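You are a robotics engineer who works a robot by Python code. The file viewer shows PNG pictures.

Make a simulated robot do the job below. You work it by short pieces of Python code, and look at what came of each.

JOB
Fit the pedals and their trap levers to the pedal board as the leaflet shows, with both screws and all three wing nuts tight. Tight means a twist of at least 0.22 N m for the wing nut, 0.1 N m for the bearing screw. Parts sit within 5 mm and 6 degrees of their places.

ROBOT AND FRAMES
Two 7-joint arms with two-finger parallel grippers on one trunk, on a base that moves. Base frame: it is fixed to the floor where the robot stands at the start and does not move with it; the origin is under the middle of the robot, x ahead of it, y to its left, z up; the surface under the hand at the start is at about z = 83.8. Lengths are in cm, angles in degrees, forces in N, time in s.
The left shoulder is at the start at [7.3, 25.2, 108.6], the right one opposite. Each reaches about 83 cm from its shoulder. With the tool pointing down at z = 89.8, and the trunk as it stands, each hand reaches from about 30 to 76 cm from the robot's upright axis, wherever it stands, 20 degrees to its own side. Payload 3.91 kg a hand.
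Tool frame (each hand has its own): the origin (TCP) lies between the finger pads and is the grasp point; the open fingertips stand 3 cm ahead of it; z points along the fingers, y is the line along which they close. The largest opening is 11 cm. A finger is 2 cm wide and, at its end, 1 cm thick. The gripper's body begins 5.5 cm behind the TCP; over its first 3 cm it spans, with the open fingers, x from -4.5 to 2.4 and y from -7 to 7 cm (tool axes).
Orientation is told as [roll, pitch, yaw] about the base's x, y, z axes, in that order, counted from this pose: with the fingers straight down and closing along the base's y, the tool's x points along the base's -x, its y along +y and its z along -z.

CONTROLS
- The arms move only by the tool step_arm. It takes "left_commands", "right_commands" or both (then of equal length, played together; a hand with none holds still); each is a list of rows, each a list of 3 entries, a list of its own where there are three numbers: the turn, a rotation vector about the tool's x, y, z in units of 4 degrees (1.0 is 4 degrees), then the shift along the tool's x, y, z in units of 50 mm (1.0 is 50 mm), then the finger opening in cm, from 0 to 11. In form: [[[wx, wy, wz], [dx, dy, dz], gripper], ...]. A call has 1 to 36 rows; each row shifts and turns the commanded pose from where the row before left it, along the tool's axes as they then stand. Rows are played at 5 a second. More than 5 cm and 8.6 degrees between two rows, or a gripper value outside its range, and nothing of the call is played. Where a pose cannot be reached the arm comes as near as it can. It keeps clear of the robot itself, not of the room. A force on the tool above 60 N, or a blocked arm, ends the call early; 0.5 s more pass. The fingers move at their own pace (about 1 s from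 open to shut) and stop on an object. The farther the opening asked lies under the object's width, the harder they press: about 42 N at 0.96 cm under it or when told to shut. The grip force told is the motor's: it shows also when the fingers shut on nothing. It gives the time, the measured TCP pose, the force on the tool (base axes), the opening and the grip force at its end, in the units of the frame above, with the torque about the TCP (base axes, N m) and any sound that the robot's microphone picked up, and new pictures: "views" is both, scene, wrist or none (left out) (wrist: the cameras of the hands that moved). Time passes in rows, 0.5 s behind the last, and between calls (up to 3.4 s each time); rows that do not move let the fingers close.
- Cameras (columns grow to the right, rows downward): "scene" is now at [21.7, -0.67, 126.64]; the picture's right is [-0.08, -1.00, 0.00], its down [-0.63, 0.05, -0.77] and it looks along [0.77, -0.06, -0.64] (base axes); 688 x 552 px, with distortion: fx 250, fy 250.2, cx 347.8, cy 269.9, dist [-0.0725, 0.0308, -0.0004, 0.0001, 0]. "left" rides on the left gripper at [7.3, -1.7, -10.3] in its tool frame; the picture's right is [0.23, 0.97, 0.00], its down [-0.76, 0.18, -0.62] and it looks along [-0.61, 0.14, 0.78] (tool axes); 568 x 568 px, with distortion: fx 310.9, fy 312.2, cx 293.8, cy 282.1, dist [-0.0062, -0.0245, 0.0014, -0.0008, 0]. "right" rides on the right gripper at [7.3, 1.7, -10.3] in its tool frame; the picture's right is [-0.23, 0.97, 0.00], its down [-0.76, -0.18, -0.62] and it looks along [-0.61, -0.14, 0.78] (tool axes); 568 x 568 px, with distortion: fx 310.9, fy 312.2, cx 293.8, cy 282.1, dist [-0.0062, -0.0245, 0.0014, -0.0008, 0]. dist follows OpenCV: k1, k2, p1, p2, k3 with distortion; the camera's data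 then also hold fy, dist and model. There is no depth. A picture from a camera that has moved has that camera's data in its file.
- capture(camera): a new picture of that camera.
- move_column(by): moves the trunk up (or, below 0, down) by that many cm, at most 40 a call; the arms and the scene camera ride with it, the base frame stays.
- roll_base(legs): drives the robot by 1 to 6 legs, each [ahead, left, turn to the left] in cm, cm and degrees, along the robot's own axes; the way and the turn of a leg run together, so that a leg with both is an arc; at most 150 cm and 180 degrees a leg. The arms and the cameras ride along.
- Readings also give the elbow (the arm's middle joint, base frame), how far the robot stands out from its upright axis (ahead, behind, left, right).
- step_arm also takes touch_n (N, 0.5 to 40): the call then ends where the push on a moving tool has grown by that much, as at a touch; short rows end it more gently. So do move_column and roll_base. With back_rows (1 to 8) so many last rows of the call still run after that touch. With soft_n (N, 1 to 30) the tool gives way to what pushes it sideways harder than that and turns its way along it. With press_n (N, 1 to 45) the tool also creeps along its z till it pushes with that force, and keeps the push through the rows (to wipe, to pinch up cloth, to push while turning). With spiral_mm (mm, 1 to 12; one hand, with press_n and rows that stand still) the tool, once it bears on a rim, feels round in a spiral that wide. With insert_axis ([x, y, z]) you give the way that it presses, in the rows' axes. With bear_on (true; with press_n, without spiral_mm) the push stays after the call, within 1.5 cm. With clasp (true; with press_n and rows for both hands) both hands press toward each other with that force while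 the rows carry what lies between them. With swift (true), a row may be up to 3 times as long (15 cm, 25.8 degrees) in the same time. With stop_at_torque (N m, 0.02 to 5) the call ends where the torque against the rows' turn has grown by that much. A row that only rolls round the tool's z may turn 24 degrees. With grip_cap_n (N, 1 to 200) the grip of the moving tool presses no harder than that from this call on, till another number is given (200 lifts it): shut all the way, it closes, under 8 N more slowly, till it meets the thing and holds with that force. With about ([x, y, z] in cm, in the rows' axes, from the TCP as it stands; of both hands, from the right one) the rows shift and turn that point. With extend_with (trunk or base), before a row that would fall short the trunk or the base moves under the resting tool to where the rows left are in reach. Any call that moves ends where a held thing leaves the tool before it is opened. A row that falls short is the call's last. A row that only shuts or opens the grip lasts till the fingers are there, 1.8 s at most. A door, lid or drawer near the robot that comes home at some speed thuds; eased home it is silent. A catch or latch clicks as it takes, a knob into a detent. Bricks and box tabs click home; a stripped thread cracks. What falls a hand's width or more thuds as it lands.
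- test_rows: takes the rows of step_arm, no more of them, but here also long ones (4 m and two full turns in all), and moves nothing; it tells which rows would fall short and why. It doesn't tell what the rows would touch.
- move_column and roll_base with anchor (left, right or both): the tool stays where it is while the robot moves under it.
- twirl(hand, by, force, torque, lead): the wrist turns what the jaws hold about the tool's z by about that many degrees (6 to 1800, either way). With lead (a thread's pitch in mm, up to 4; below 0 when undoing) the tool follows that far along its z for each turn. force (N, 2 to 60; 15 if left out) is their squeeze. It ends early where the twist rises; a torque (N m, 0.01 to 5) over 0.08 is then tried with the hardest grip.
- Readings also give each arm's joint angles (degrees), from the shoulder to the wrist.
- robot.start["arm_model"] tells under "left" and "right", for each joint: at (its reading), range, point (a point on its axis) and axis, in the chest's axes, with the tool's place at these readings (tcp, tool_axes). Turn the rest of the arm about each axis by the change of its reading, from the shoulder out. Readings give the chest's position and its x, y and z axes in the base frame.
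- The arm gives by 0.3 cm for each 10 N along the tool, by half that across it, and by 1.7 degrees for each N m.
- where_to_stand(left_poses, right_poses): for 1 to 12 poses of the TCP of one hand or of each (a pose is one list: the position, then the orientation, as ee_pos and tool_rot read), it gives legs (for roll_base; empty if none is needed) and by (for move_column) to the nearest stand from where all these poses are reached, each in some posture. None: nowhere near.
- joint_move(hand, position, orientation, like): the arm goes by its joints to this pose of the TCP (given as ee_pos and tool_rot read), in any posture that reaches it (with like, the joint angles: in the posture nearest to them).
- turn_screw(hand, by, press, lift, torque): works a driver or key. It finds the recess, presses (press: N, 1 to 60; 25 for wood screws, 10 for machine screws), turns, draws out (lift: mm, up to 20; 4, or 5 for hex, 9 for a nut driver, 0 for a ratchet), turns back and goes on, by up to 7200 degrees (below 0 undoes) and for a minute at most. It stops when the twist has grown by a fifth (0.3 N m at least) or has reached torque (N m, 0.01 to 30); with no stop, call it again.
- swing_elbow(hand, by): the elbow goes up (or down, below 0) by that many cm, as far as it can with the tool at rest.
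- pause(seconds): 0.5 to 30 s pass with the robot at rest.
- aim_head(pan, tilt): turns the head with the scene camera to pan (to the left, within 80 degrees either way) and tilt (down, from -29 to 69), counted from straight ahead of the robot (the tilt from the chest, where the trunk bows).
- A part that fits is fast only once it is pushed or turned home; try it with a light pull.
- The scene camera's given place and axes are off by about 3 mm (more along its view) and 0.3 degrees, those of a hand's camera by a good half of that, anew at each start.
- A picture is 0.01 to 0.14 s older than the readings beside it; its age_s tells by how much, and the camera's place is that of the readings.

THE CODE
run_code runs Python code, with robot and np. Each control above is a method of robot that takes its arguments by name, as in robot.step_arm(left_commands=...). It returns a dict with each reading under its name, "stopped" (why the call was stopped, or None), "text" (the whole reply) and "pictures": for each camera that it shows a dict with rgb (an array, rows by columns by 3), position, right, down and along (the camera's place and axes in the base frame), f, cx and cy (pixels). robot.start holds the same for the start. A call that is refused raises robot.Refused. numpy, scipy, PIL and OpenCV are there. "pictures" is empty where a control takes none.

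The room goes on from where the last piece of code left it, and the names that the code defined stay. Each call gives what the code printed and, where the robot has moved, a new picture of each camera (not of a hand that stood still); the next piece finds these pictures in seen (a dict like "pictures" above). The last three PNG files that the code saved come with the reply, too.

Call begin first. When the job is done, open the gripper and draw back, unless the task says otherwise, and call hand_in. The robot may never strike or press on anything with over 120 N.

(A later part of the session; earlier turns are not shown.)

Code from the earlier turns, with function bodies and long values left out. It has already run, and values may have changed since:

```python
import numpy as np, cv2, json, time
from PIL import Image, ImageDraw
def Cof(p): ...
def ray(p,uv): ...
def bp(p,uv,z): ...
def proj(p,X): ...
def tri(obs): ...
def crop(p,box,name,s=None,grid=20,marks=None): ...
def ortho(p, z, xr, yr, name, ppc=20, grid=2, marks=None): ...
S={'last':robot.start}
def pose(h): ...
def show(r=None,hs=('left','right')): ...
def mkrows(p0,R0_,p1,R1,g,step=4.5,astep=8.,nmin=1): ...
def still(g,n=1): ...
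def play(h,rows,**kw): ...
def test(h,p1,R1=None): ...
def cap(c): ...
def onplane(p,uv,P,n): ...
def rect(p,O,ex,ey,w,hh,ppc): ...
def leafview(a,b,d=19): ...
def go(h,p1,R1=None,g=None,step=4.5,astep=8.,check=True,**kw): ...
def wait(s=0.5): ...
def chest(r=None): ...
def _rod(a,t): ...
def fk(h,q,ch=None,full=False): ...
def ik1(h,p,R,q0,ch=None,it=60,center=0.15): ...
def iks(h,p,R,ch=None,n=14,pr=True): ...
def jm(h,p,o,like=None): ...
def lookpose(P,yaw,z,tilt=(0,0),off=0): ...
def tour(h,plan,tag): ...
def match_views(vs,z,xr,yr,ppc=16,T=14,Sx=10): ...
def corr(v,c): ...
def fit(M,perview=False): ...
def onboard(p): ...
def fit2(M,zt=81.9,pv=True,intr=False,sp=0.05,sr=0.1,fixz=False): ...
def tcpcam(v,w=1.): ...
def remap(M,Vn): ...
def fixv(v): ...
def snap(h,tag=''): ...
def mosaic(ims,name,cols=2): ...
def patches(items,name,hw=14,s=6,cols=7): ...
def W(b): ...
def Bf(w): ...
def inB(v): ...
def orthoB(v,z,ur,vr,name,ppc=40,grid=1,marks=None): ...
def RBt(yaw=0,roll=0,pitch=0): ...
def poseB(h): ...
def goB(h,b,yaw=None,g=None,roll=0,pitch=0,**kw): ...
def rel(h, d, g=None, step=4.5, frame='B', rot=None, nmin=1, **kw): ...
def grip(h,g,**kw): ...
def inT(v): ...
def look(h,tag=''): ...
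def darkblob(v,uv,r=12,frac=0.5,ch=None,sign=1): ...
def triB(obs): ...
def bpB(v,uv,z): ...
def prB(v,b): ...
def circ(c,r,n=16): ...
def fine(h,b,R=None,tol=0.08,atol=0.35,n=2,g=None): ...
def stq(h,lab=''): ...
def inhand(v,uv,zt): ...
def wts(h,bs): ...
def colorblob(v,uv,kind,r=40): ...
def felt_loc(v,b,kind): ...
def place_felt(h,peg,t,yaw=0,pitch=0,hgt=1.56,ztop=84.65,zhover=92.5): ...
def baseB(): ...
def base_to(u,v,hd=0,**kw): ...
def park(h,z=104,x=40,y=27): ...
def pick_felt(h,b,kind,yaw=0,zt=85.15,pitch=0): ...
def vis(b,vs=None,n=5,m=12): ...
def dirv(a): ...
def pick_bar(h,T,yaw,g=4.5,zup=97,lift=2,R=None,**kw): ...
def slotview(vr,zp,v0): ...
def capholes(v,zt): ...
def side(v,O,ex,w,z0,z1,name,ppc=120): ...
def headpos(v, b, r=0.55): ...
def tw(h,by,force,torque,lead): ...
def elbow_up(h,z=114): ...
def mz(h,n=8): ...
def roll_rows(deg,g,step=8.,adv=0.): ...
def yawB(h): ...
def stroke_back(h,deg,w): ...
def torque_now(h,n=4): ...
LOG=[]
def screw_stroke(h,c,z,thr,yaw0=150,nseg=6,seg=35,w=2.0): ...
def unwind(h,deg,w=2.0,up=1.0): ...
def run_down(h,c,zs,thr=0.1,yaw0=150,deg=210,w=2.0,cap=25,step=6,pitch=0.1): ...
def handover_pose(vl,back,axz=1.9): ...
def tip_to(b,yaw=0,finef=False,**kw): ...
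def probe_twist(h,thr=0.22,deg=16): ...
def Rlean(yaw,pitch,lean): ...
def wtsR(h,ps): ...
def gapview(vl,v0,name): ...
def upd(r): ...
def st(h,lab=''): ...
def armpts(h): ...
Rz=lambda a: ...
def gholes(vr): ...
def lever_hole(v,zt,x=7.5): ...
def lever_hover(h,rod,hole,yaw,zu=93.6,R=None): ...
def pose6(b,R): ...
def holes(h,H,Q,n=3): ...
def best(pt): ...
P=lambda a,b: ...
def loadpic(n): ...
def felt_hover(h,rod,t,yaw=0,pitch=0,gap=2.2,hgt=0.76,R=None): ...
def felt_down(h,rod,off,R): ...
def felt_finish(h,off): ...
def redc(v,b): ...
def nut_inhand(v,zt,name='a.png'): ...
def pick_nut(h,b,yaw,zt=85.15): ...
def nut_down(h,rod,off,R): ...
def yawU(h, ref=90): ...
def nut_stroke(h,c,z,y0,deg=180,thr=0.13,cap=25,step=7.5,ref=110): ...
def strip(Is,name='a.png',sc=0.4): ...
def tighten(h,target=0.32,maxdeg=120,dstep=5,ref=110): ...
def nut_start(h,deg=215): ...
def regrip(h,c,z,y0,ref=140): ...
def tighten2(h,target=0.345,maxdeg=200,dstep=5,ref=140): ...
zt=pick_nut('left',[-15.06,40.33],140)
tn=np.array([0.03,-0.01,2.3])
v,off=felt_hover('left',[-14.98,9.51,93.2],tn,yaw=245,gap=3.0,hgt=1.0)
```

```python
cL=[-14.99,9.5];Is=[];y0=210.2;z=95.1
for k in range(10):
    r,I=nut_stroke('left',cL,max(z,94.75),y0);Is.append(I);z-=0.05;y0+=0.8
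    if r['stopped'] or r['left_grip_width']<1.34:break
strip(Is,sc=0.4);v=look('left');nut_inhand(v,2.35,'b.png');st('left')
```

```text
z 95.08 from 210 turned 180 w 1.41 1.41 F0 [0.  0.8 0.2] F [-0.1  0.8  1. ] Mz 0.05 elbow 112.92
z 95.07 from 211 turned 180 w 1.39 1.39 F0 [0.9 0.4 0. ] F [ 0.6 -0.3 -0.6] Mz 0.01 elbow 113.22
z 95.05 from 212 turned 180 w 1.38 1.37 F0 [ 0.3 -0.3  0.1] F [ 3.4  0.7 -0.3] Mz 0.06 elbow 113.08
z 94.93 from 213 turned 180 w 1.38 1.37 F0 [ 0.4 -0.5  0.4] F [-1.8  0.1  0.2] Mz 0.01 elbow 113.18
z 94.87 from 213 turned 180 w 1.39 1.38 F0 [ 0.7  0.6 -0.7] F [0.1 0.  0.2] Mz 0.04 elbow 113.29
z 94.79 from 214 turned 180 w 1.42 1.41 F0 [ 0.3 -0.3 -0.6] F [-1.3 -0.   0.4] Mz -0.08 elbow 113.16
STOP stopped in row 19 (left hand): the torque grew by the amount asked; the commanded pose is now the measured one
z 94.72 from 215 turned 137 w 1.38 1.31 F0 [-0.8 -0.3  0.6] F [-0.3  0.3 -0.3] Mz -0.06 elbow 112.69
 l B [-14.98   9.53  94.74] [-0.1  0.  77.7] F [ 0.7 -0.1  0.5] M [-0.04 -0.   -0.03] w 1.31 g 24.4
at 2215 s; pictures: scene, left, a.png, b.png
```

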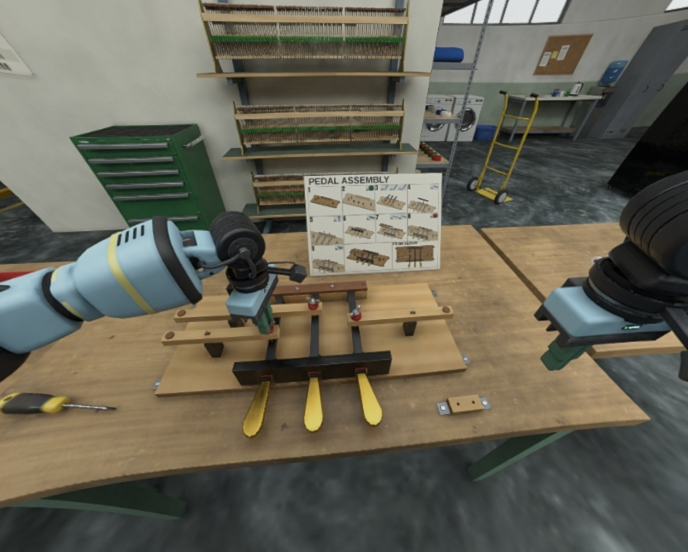

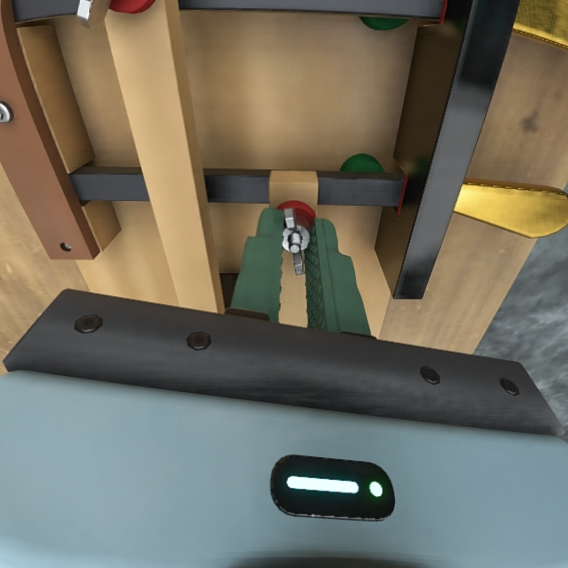

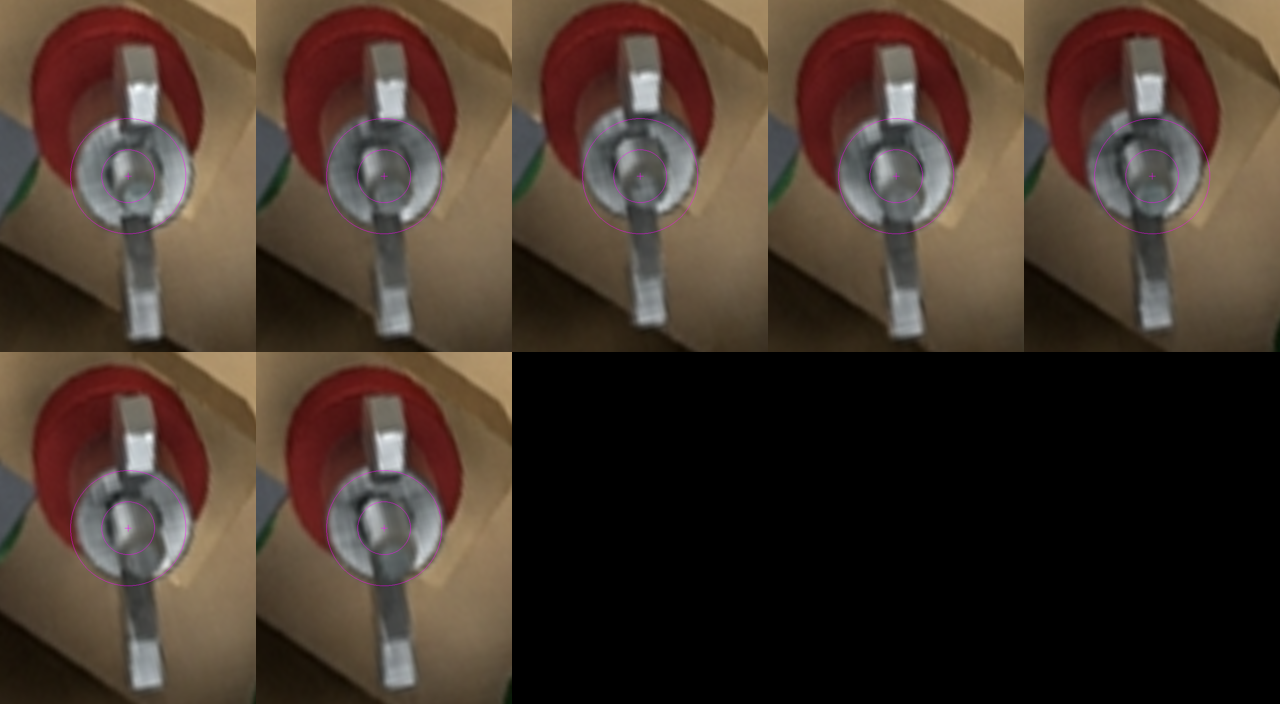

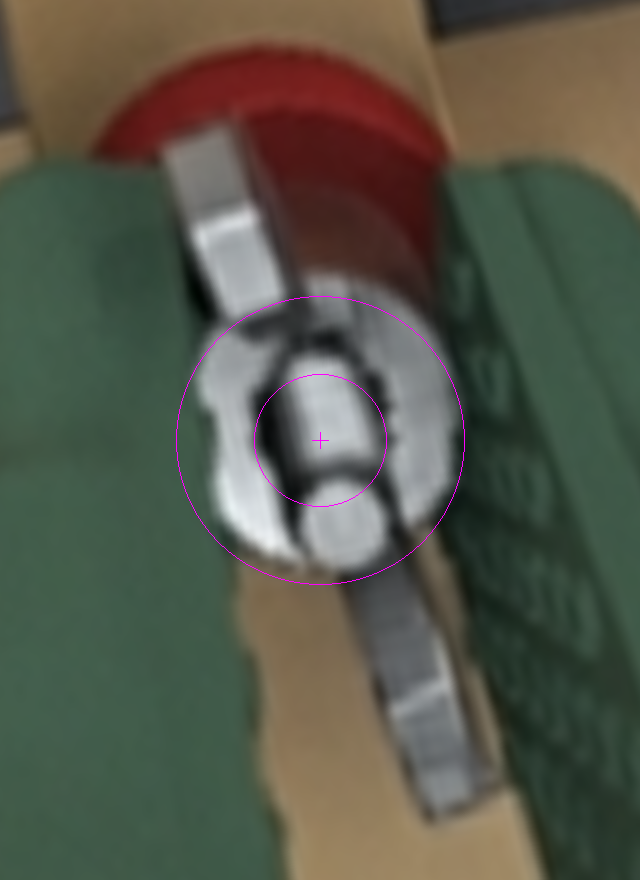

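```python
regrip('left',cL,94.78,260)
tighten2('left')
```

```text
gripped l B [-14.93   9.45  94.78] [   0.2    0.  -100.1] F [ 0.1  0.6 -1.2] M [ 0.04 -0.04 -0.01] w 1.3 g 42.2 
[(4, 0.14), (10, 0.15), (15, 0.13), (20, 0.1), (25, 0.11), (30, 0.13), (35, 0.16), (40, 0.16), (45, 0.14), (50, 0.17), (55, 0.18), (60, 0.21), (65, 0.26), (70, 0.17), (75, 0.2), (80, 0.24), (85, 0.26), (90, 0.22), (95, 0.27), (100, 0.29), (104, 0.24), (110, 0.28), (115, 0.28), (120, 0.3), (124, 0.32), (130, 0.33), (134, 0.35), (139, 0.31), (144, 0.34), (150, 0.33), (155, 0.35), (159, 0.46)]
 l B [-15.04   9.59  94.65] [  0.1  -0.2 100.5] F [-4.3 -0.   0.1] M [-0.02 -0.02  0.46] w 1.31 g 41.6 
 l B [-15.04   9.59  94.65] [ -0.1  -0.2 100. ] F [-3.9 -0.4 -0.4] M [-0.04  0.01  0.21] w 1.31 g 41.9
at 2252 s; pictures: scene, left, b.png, a.png
```

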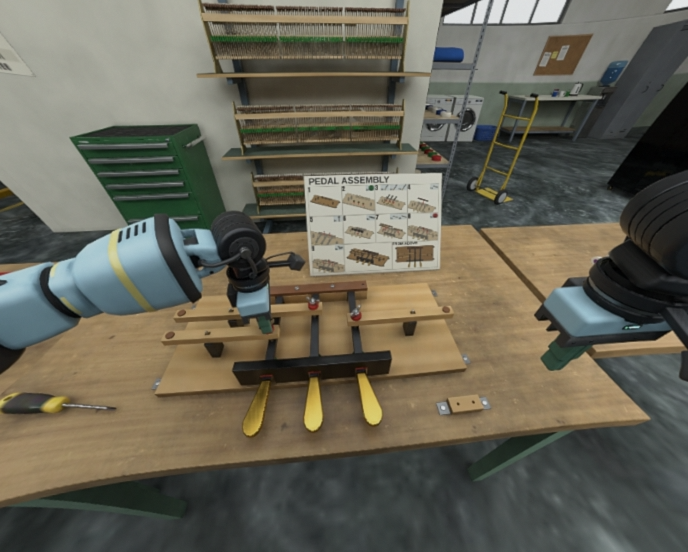

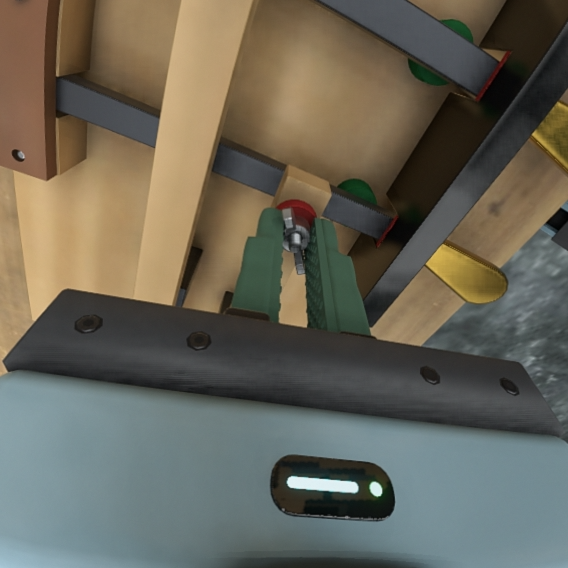

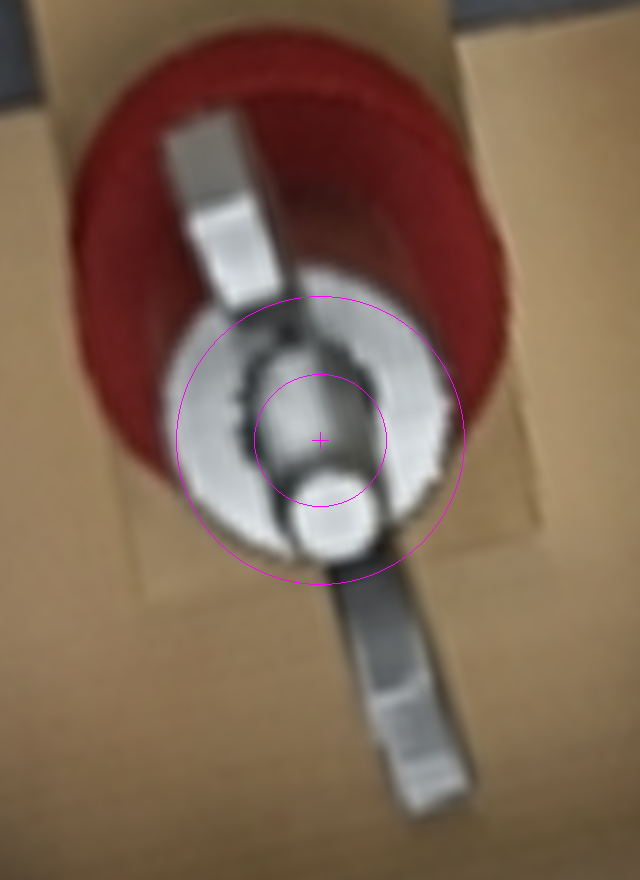

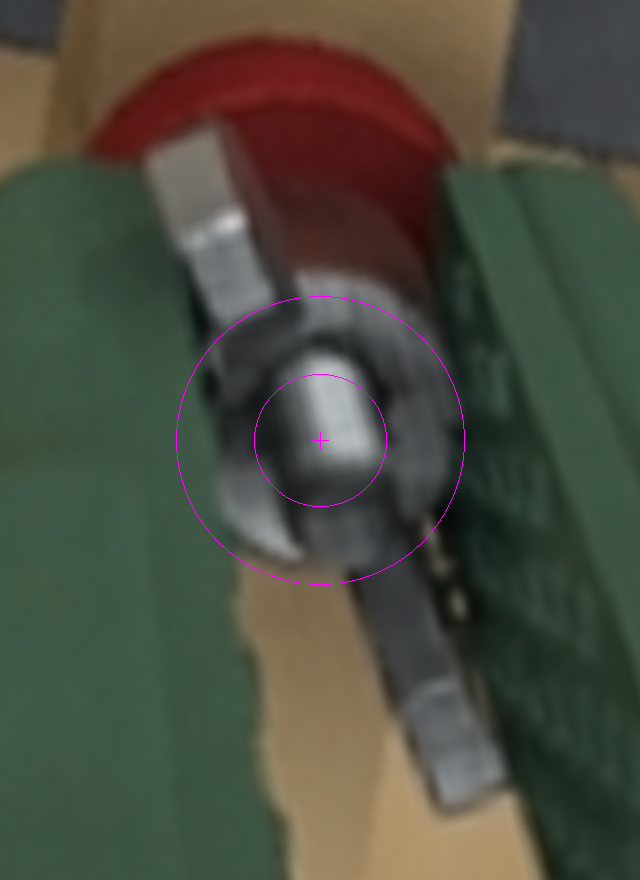

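```python
grip('left',4.8);rel('left',[0,0,9],step=1.5)
print(LOG[-10:] if isinstance(LOG,list) else LOG)
base_to(-62,-8,0)
goB('left',[-7,0,113],0,g=10)
v=look('left');VF=[v]
orthoB(v,92.5,(-22,-2),(-16,16),'a.png',ppc=40)
orthoB(v,87,(-30,6),(-30,30),'b.png',ppc=20,grid=2)
```

```text
[(1071.7, ['turned: 4.0', 'stopped: the twist has grown']), (1113.7, ['turned: 107.0', 'stopped: the twist has grown']), (1179.5, ['stops so far: 1']), (1180.1, ['stops so far: 1']), (1182.1, ['stops so far: 1'])]
base [-61.89  -8.38  -0.03] None ['stops so far: 1']
at 2259 s; pictures: scene, right, left, a.png, b.png
```

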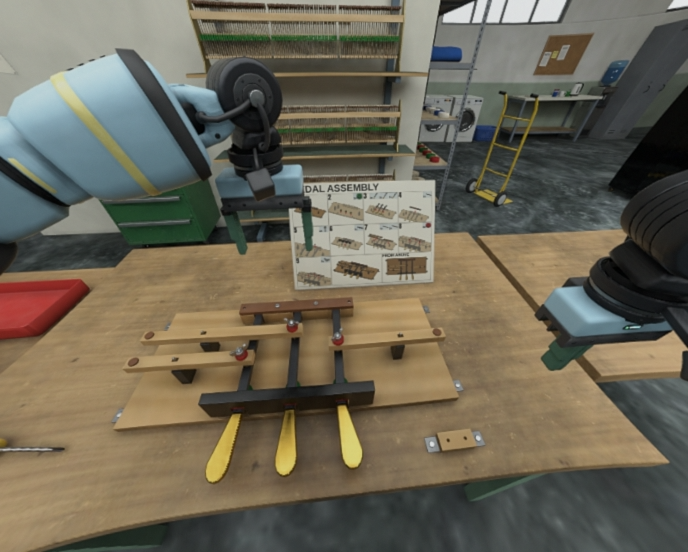

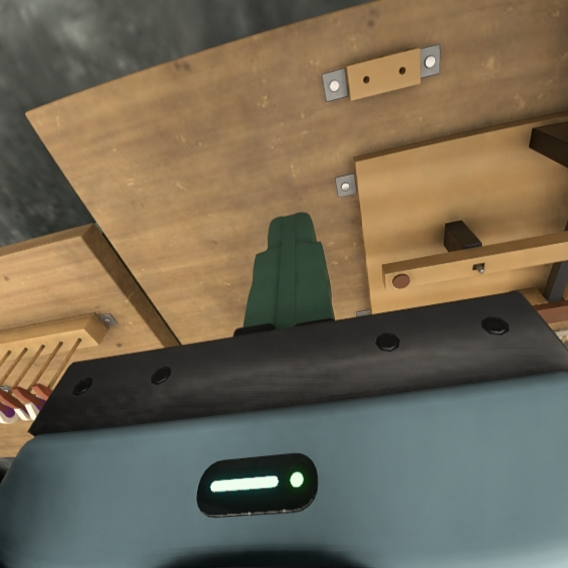

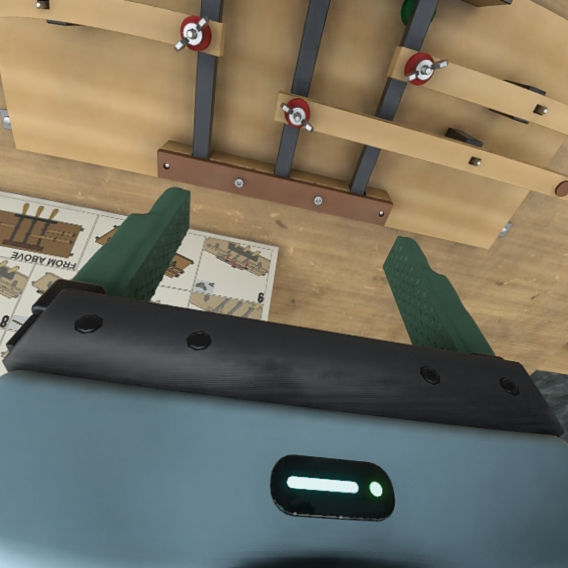

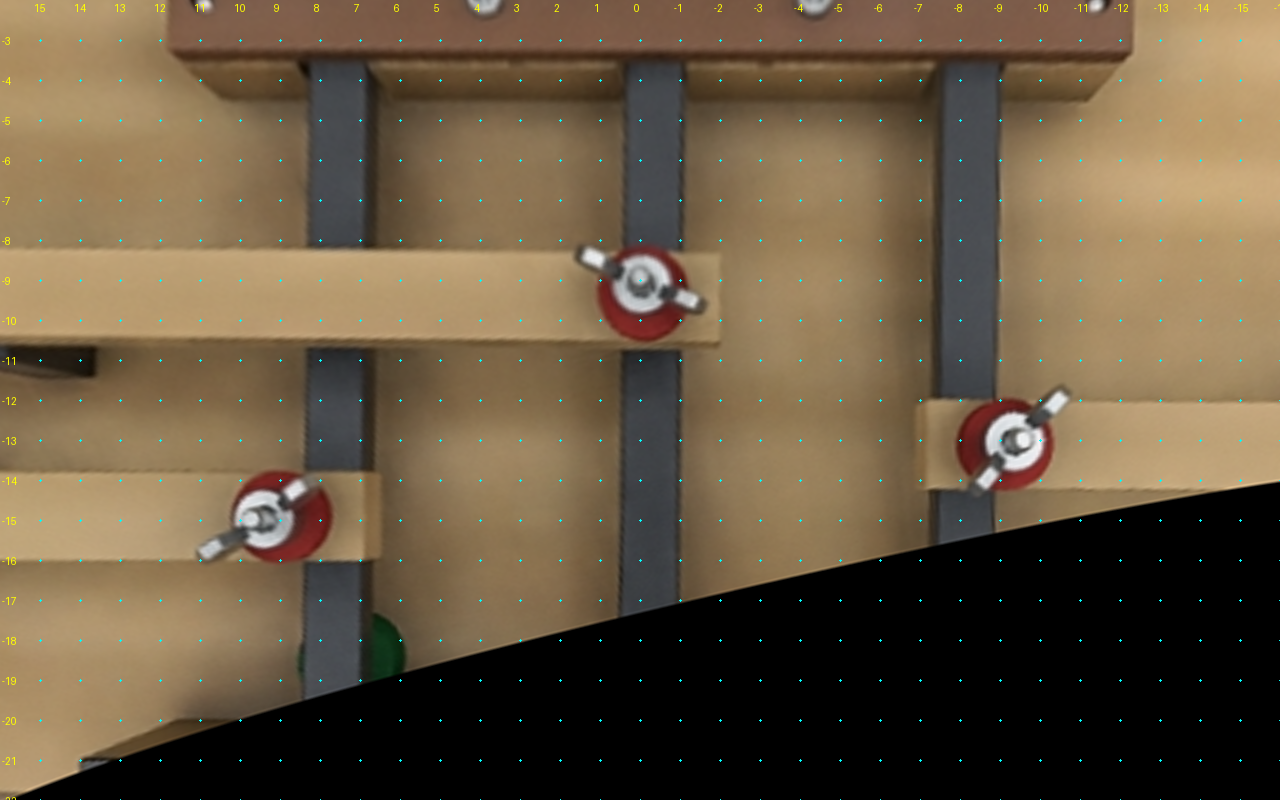

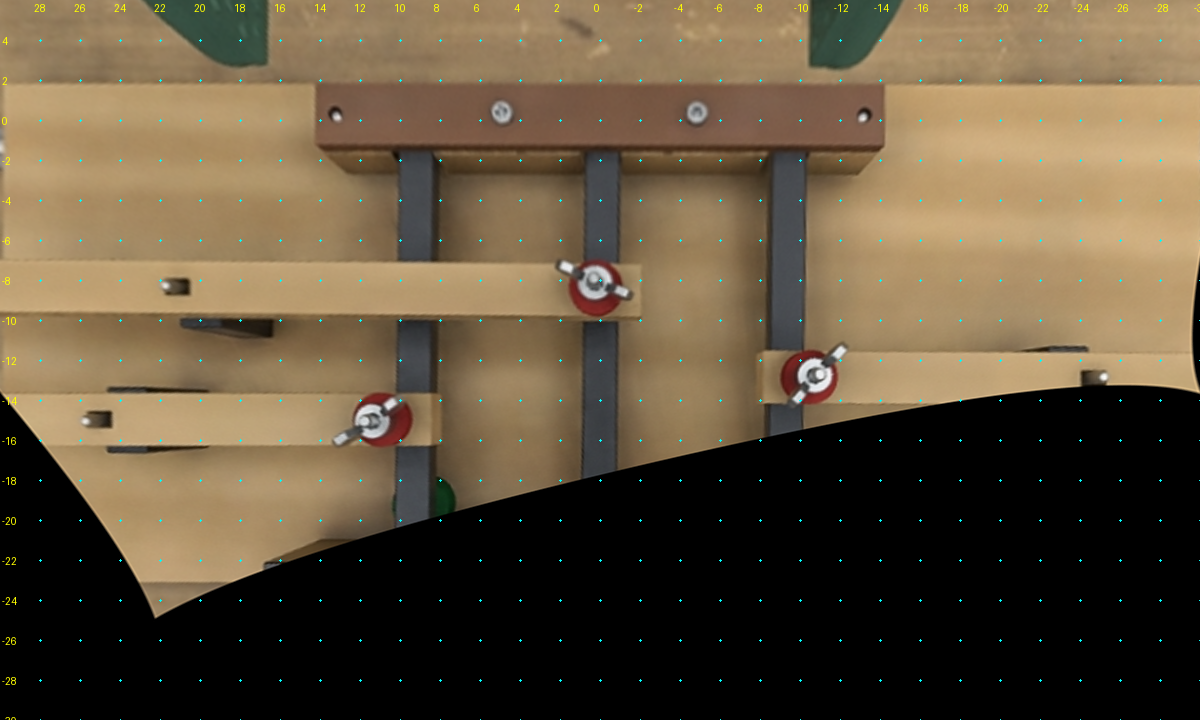

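```python
goB('left',[-18,0,108],0)
base_to(-92,-12,0)
RV=Rlean(0,0,30)
print(test('left',W([-42,0,95]),RV))
go('left',W([-42,0,95]),RV,g=11,step=3)
v=look('left');VF.append(v)
side(v,[-13,34],[0,-1,0],68,82,98,'a.png',ppc=20)
side(v,[-13,14],[0,-1,0],28,84,96,'b.png',ppc=45)
```

```text
base [-92.35 -11.79  -0.13] None ['stops so far: 1']
every row is in reach
at 2265 s; pictures: scene, right, left, a.png, b.png
```

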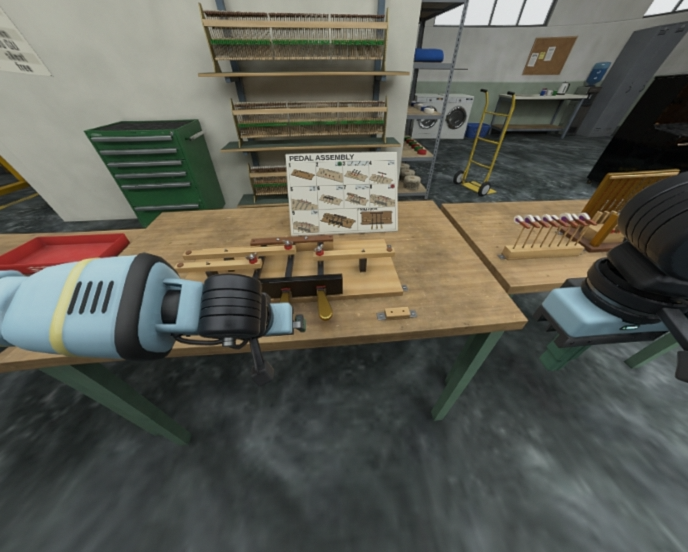

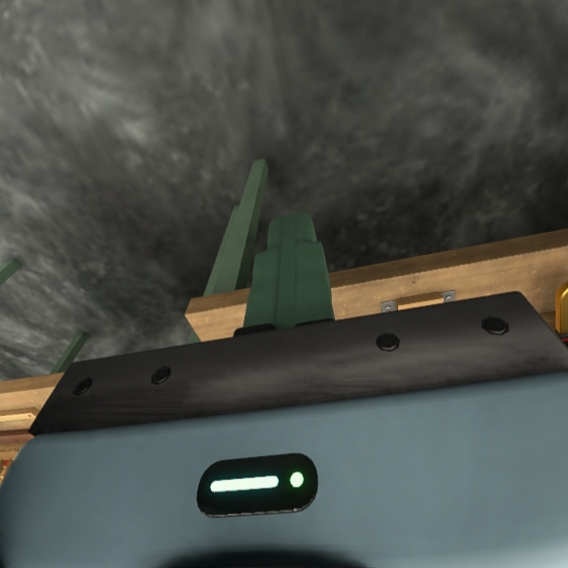

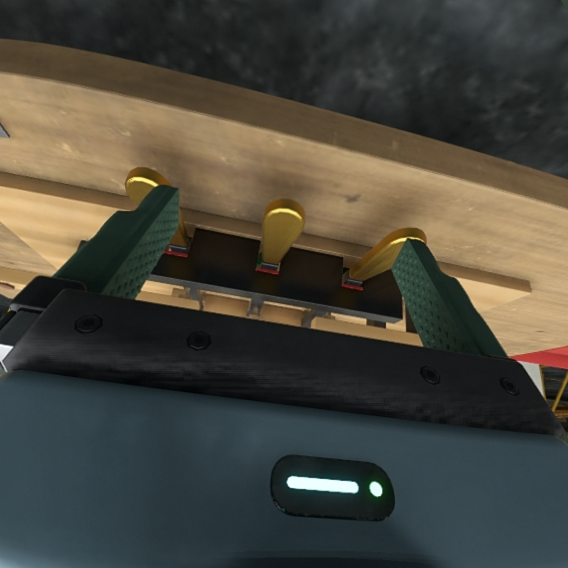

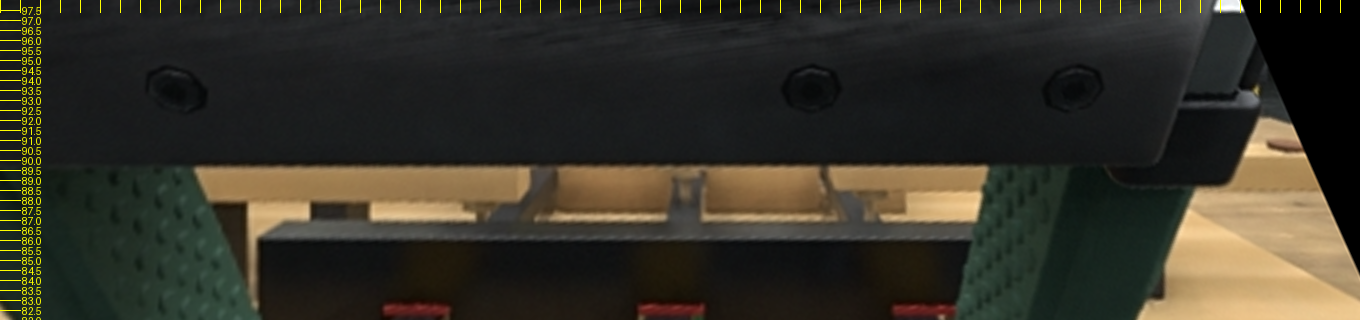

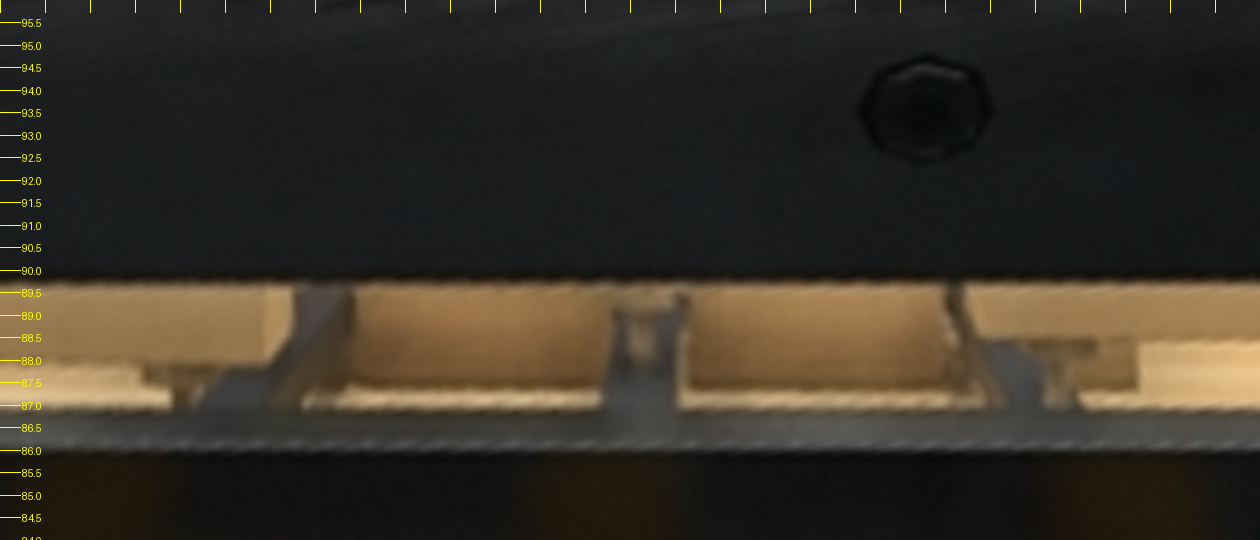

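```python
RV=Rlean(0,0,55)
print(test('left',W([-41,0,98]),RV))
go('left',W([-41,0,98]),RV,g=11,step=3)
v=look('left');VF.append(v);print(Bf(v['position']))
side(v,[-13,34],[0,-1,0],68,80,98,'a.png',ppc=20)
side(v,[-13,14],[0,-1,0],28,84,96,'b.png',ppc=45)
```

```text
every row is in reach
[-53.73  -1.74  97.8 ]
at 2267 s; pictures: scene, left, a.png, b.png
```

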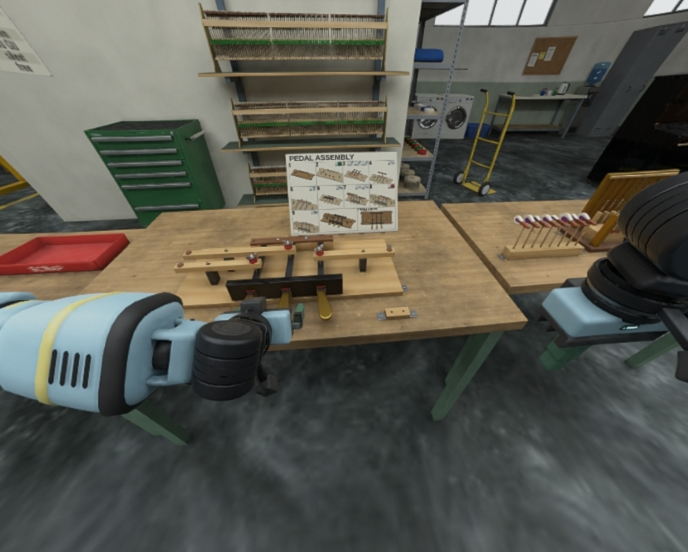

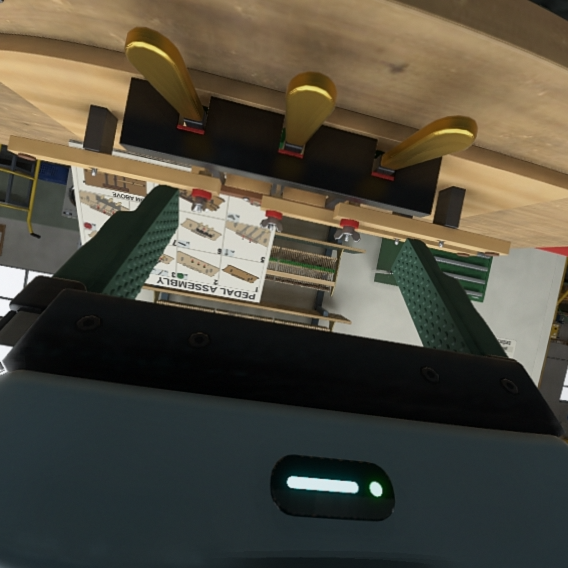

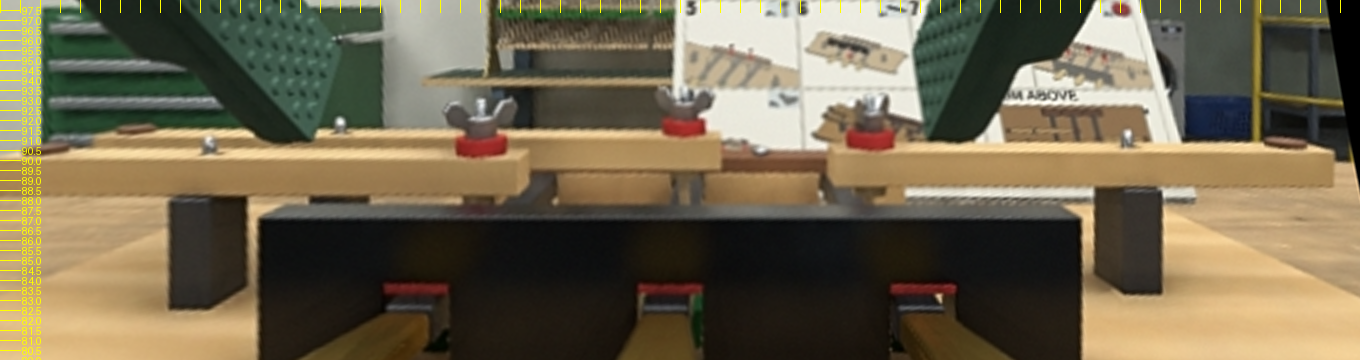

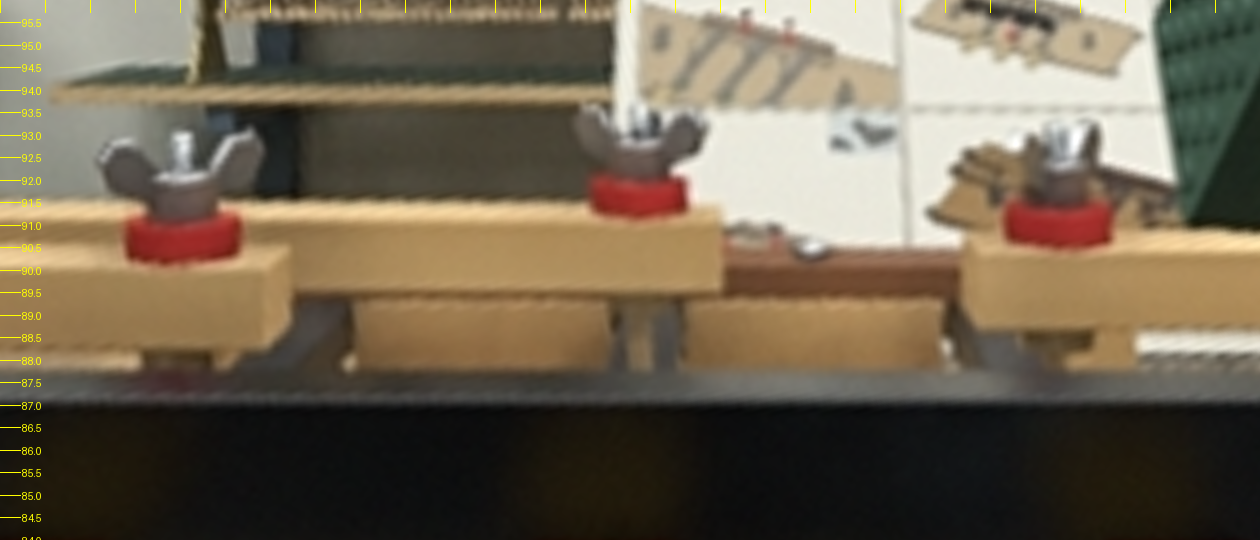

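```python
go('left',W([-48,12,104]),RBt(0),step=3.5)
park('left',z=106,x=38,y=30)
grip('left',11,grip_cap_n=200);grip('right',11,grip_cap_n=200)
wait(2);st('left');st('right');print(S['last']['stops so far'],LOG[-3:])
s=snap('scene');crop(s,(0,130,688,400),'a.png',s=2,grid=0)
```

```text
l B [-54.4   17.95 105.99] [ 0.4 -0.5  0.3] F [-0.7 -0.5 -0.5] M [-0.02  0.02 -0.01] w 10.97 g 0.1 
 r B [-58.27 -42.03 106.03] [ 0.  -0.3 -0.2] F [-0.3  0.6  0.3] M [ 0.06  0.03 -0.01] w 11.01 g 0.0 
1 [(1179.5, ['stops so far: 1']), (1180.1, ['stops so far: 1']), (1182.1, ['stops so far: 1'])]
at 2273 s; pictures: scene, right, left, a.png
```

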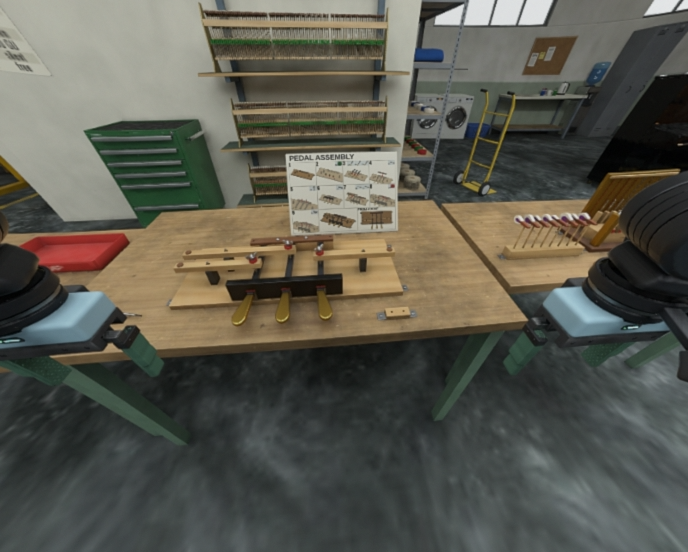

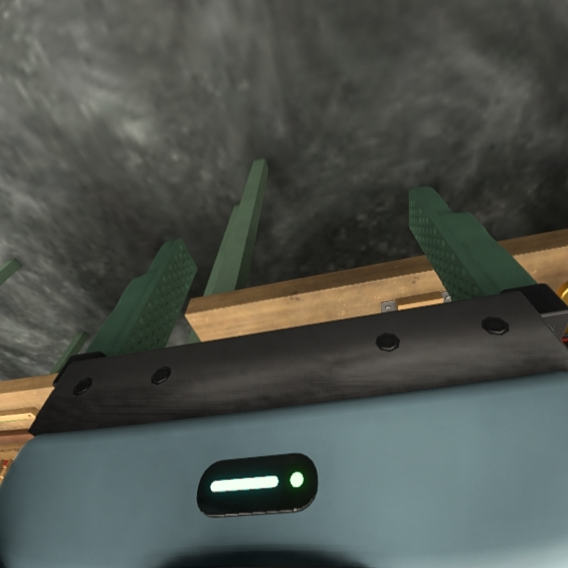

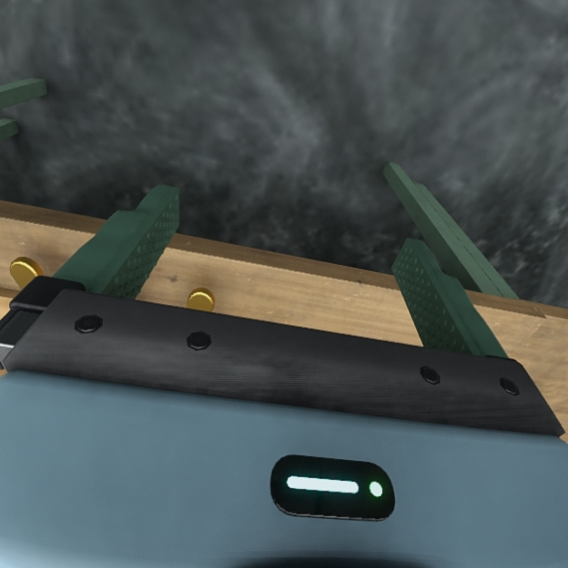

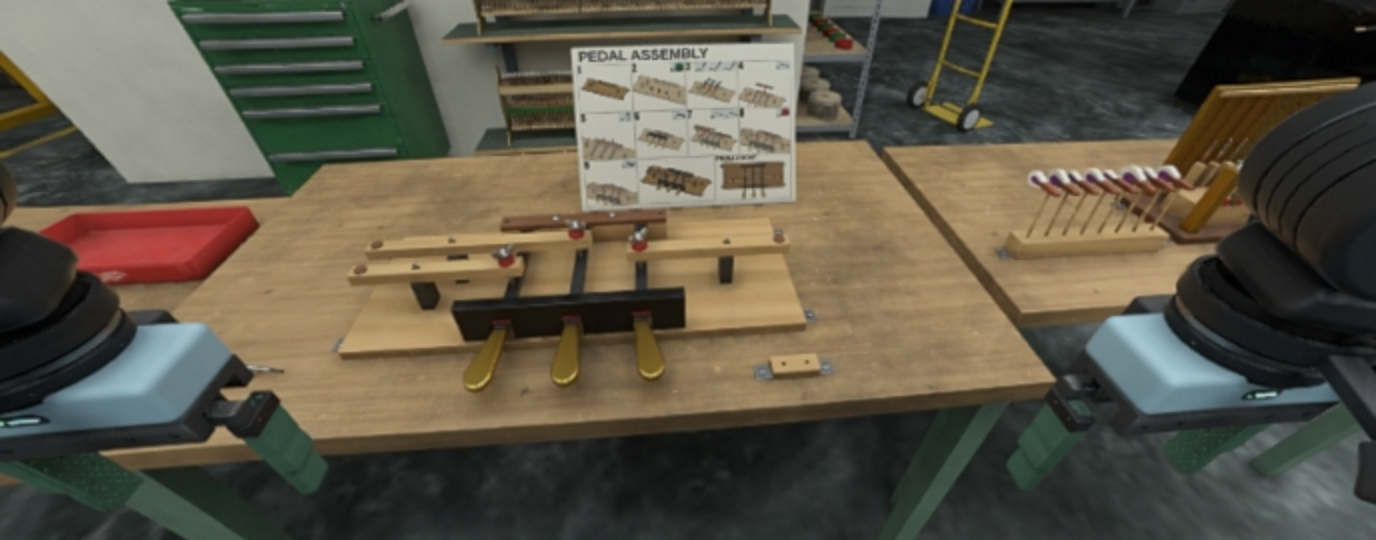

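Request:
hand_in()

```text
Handed in.
```

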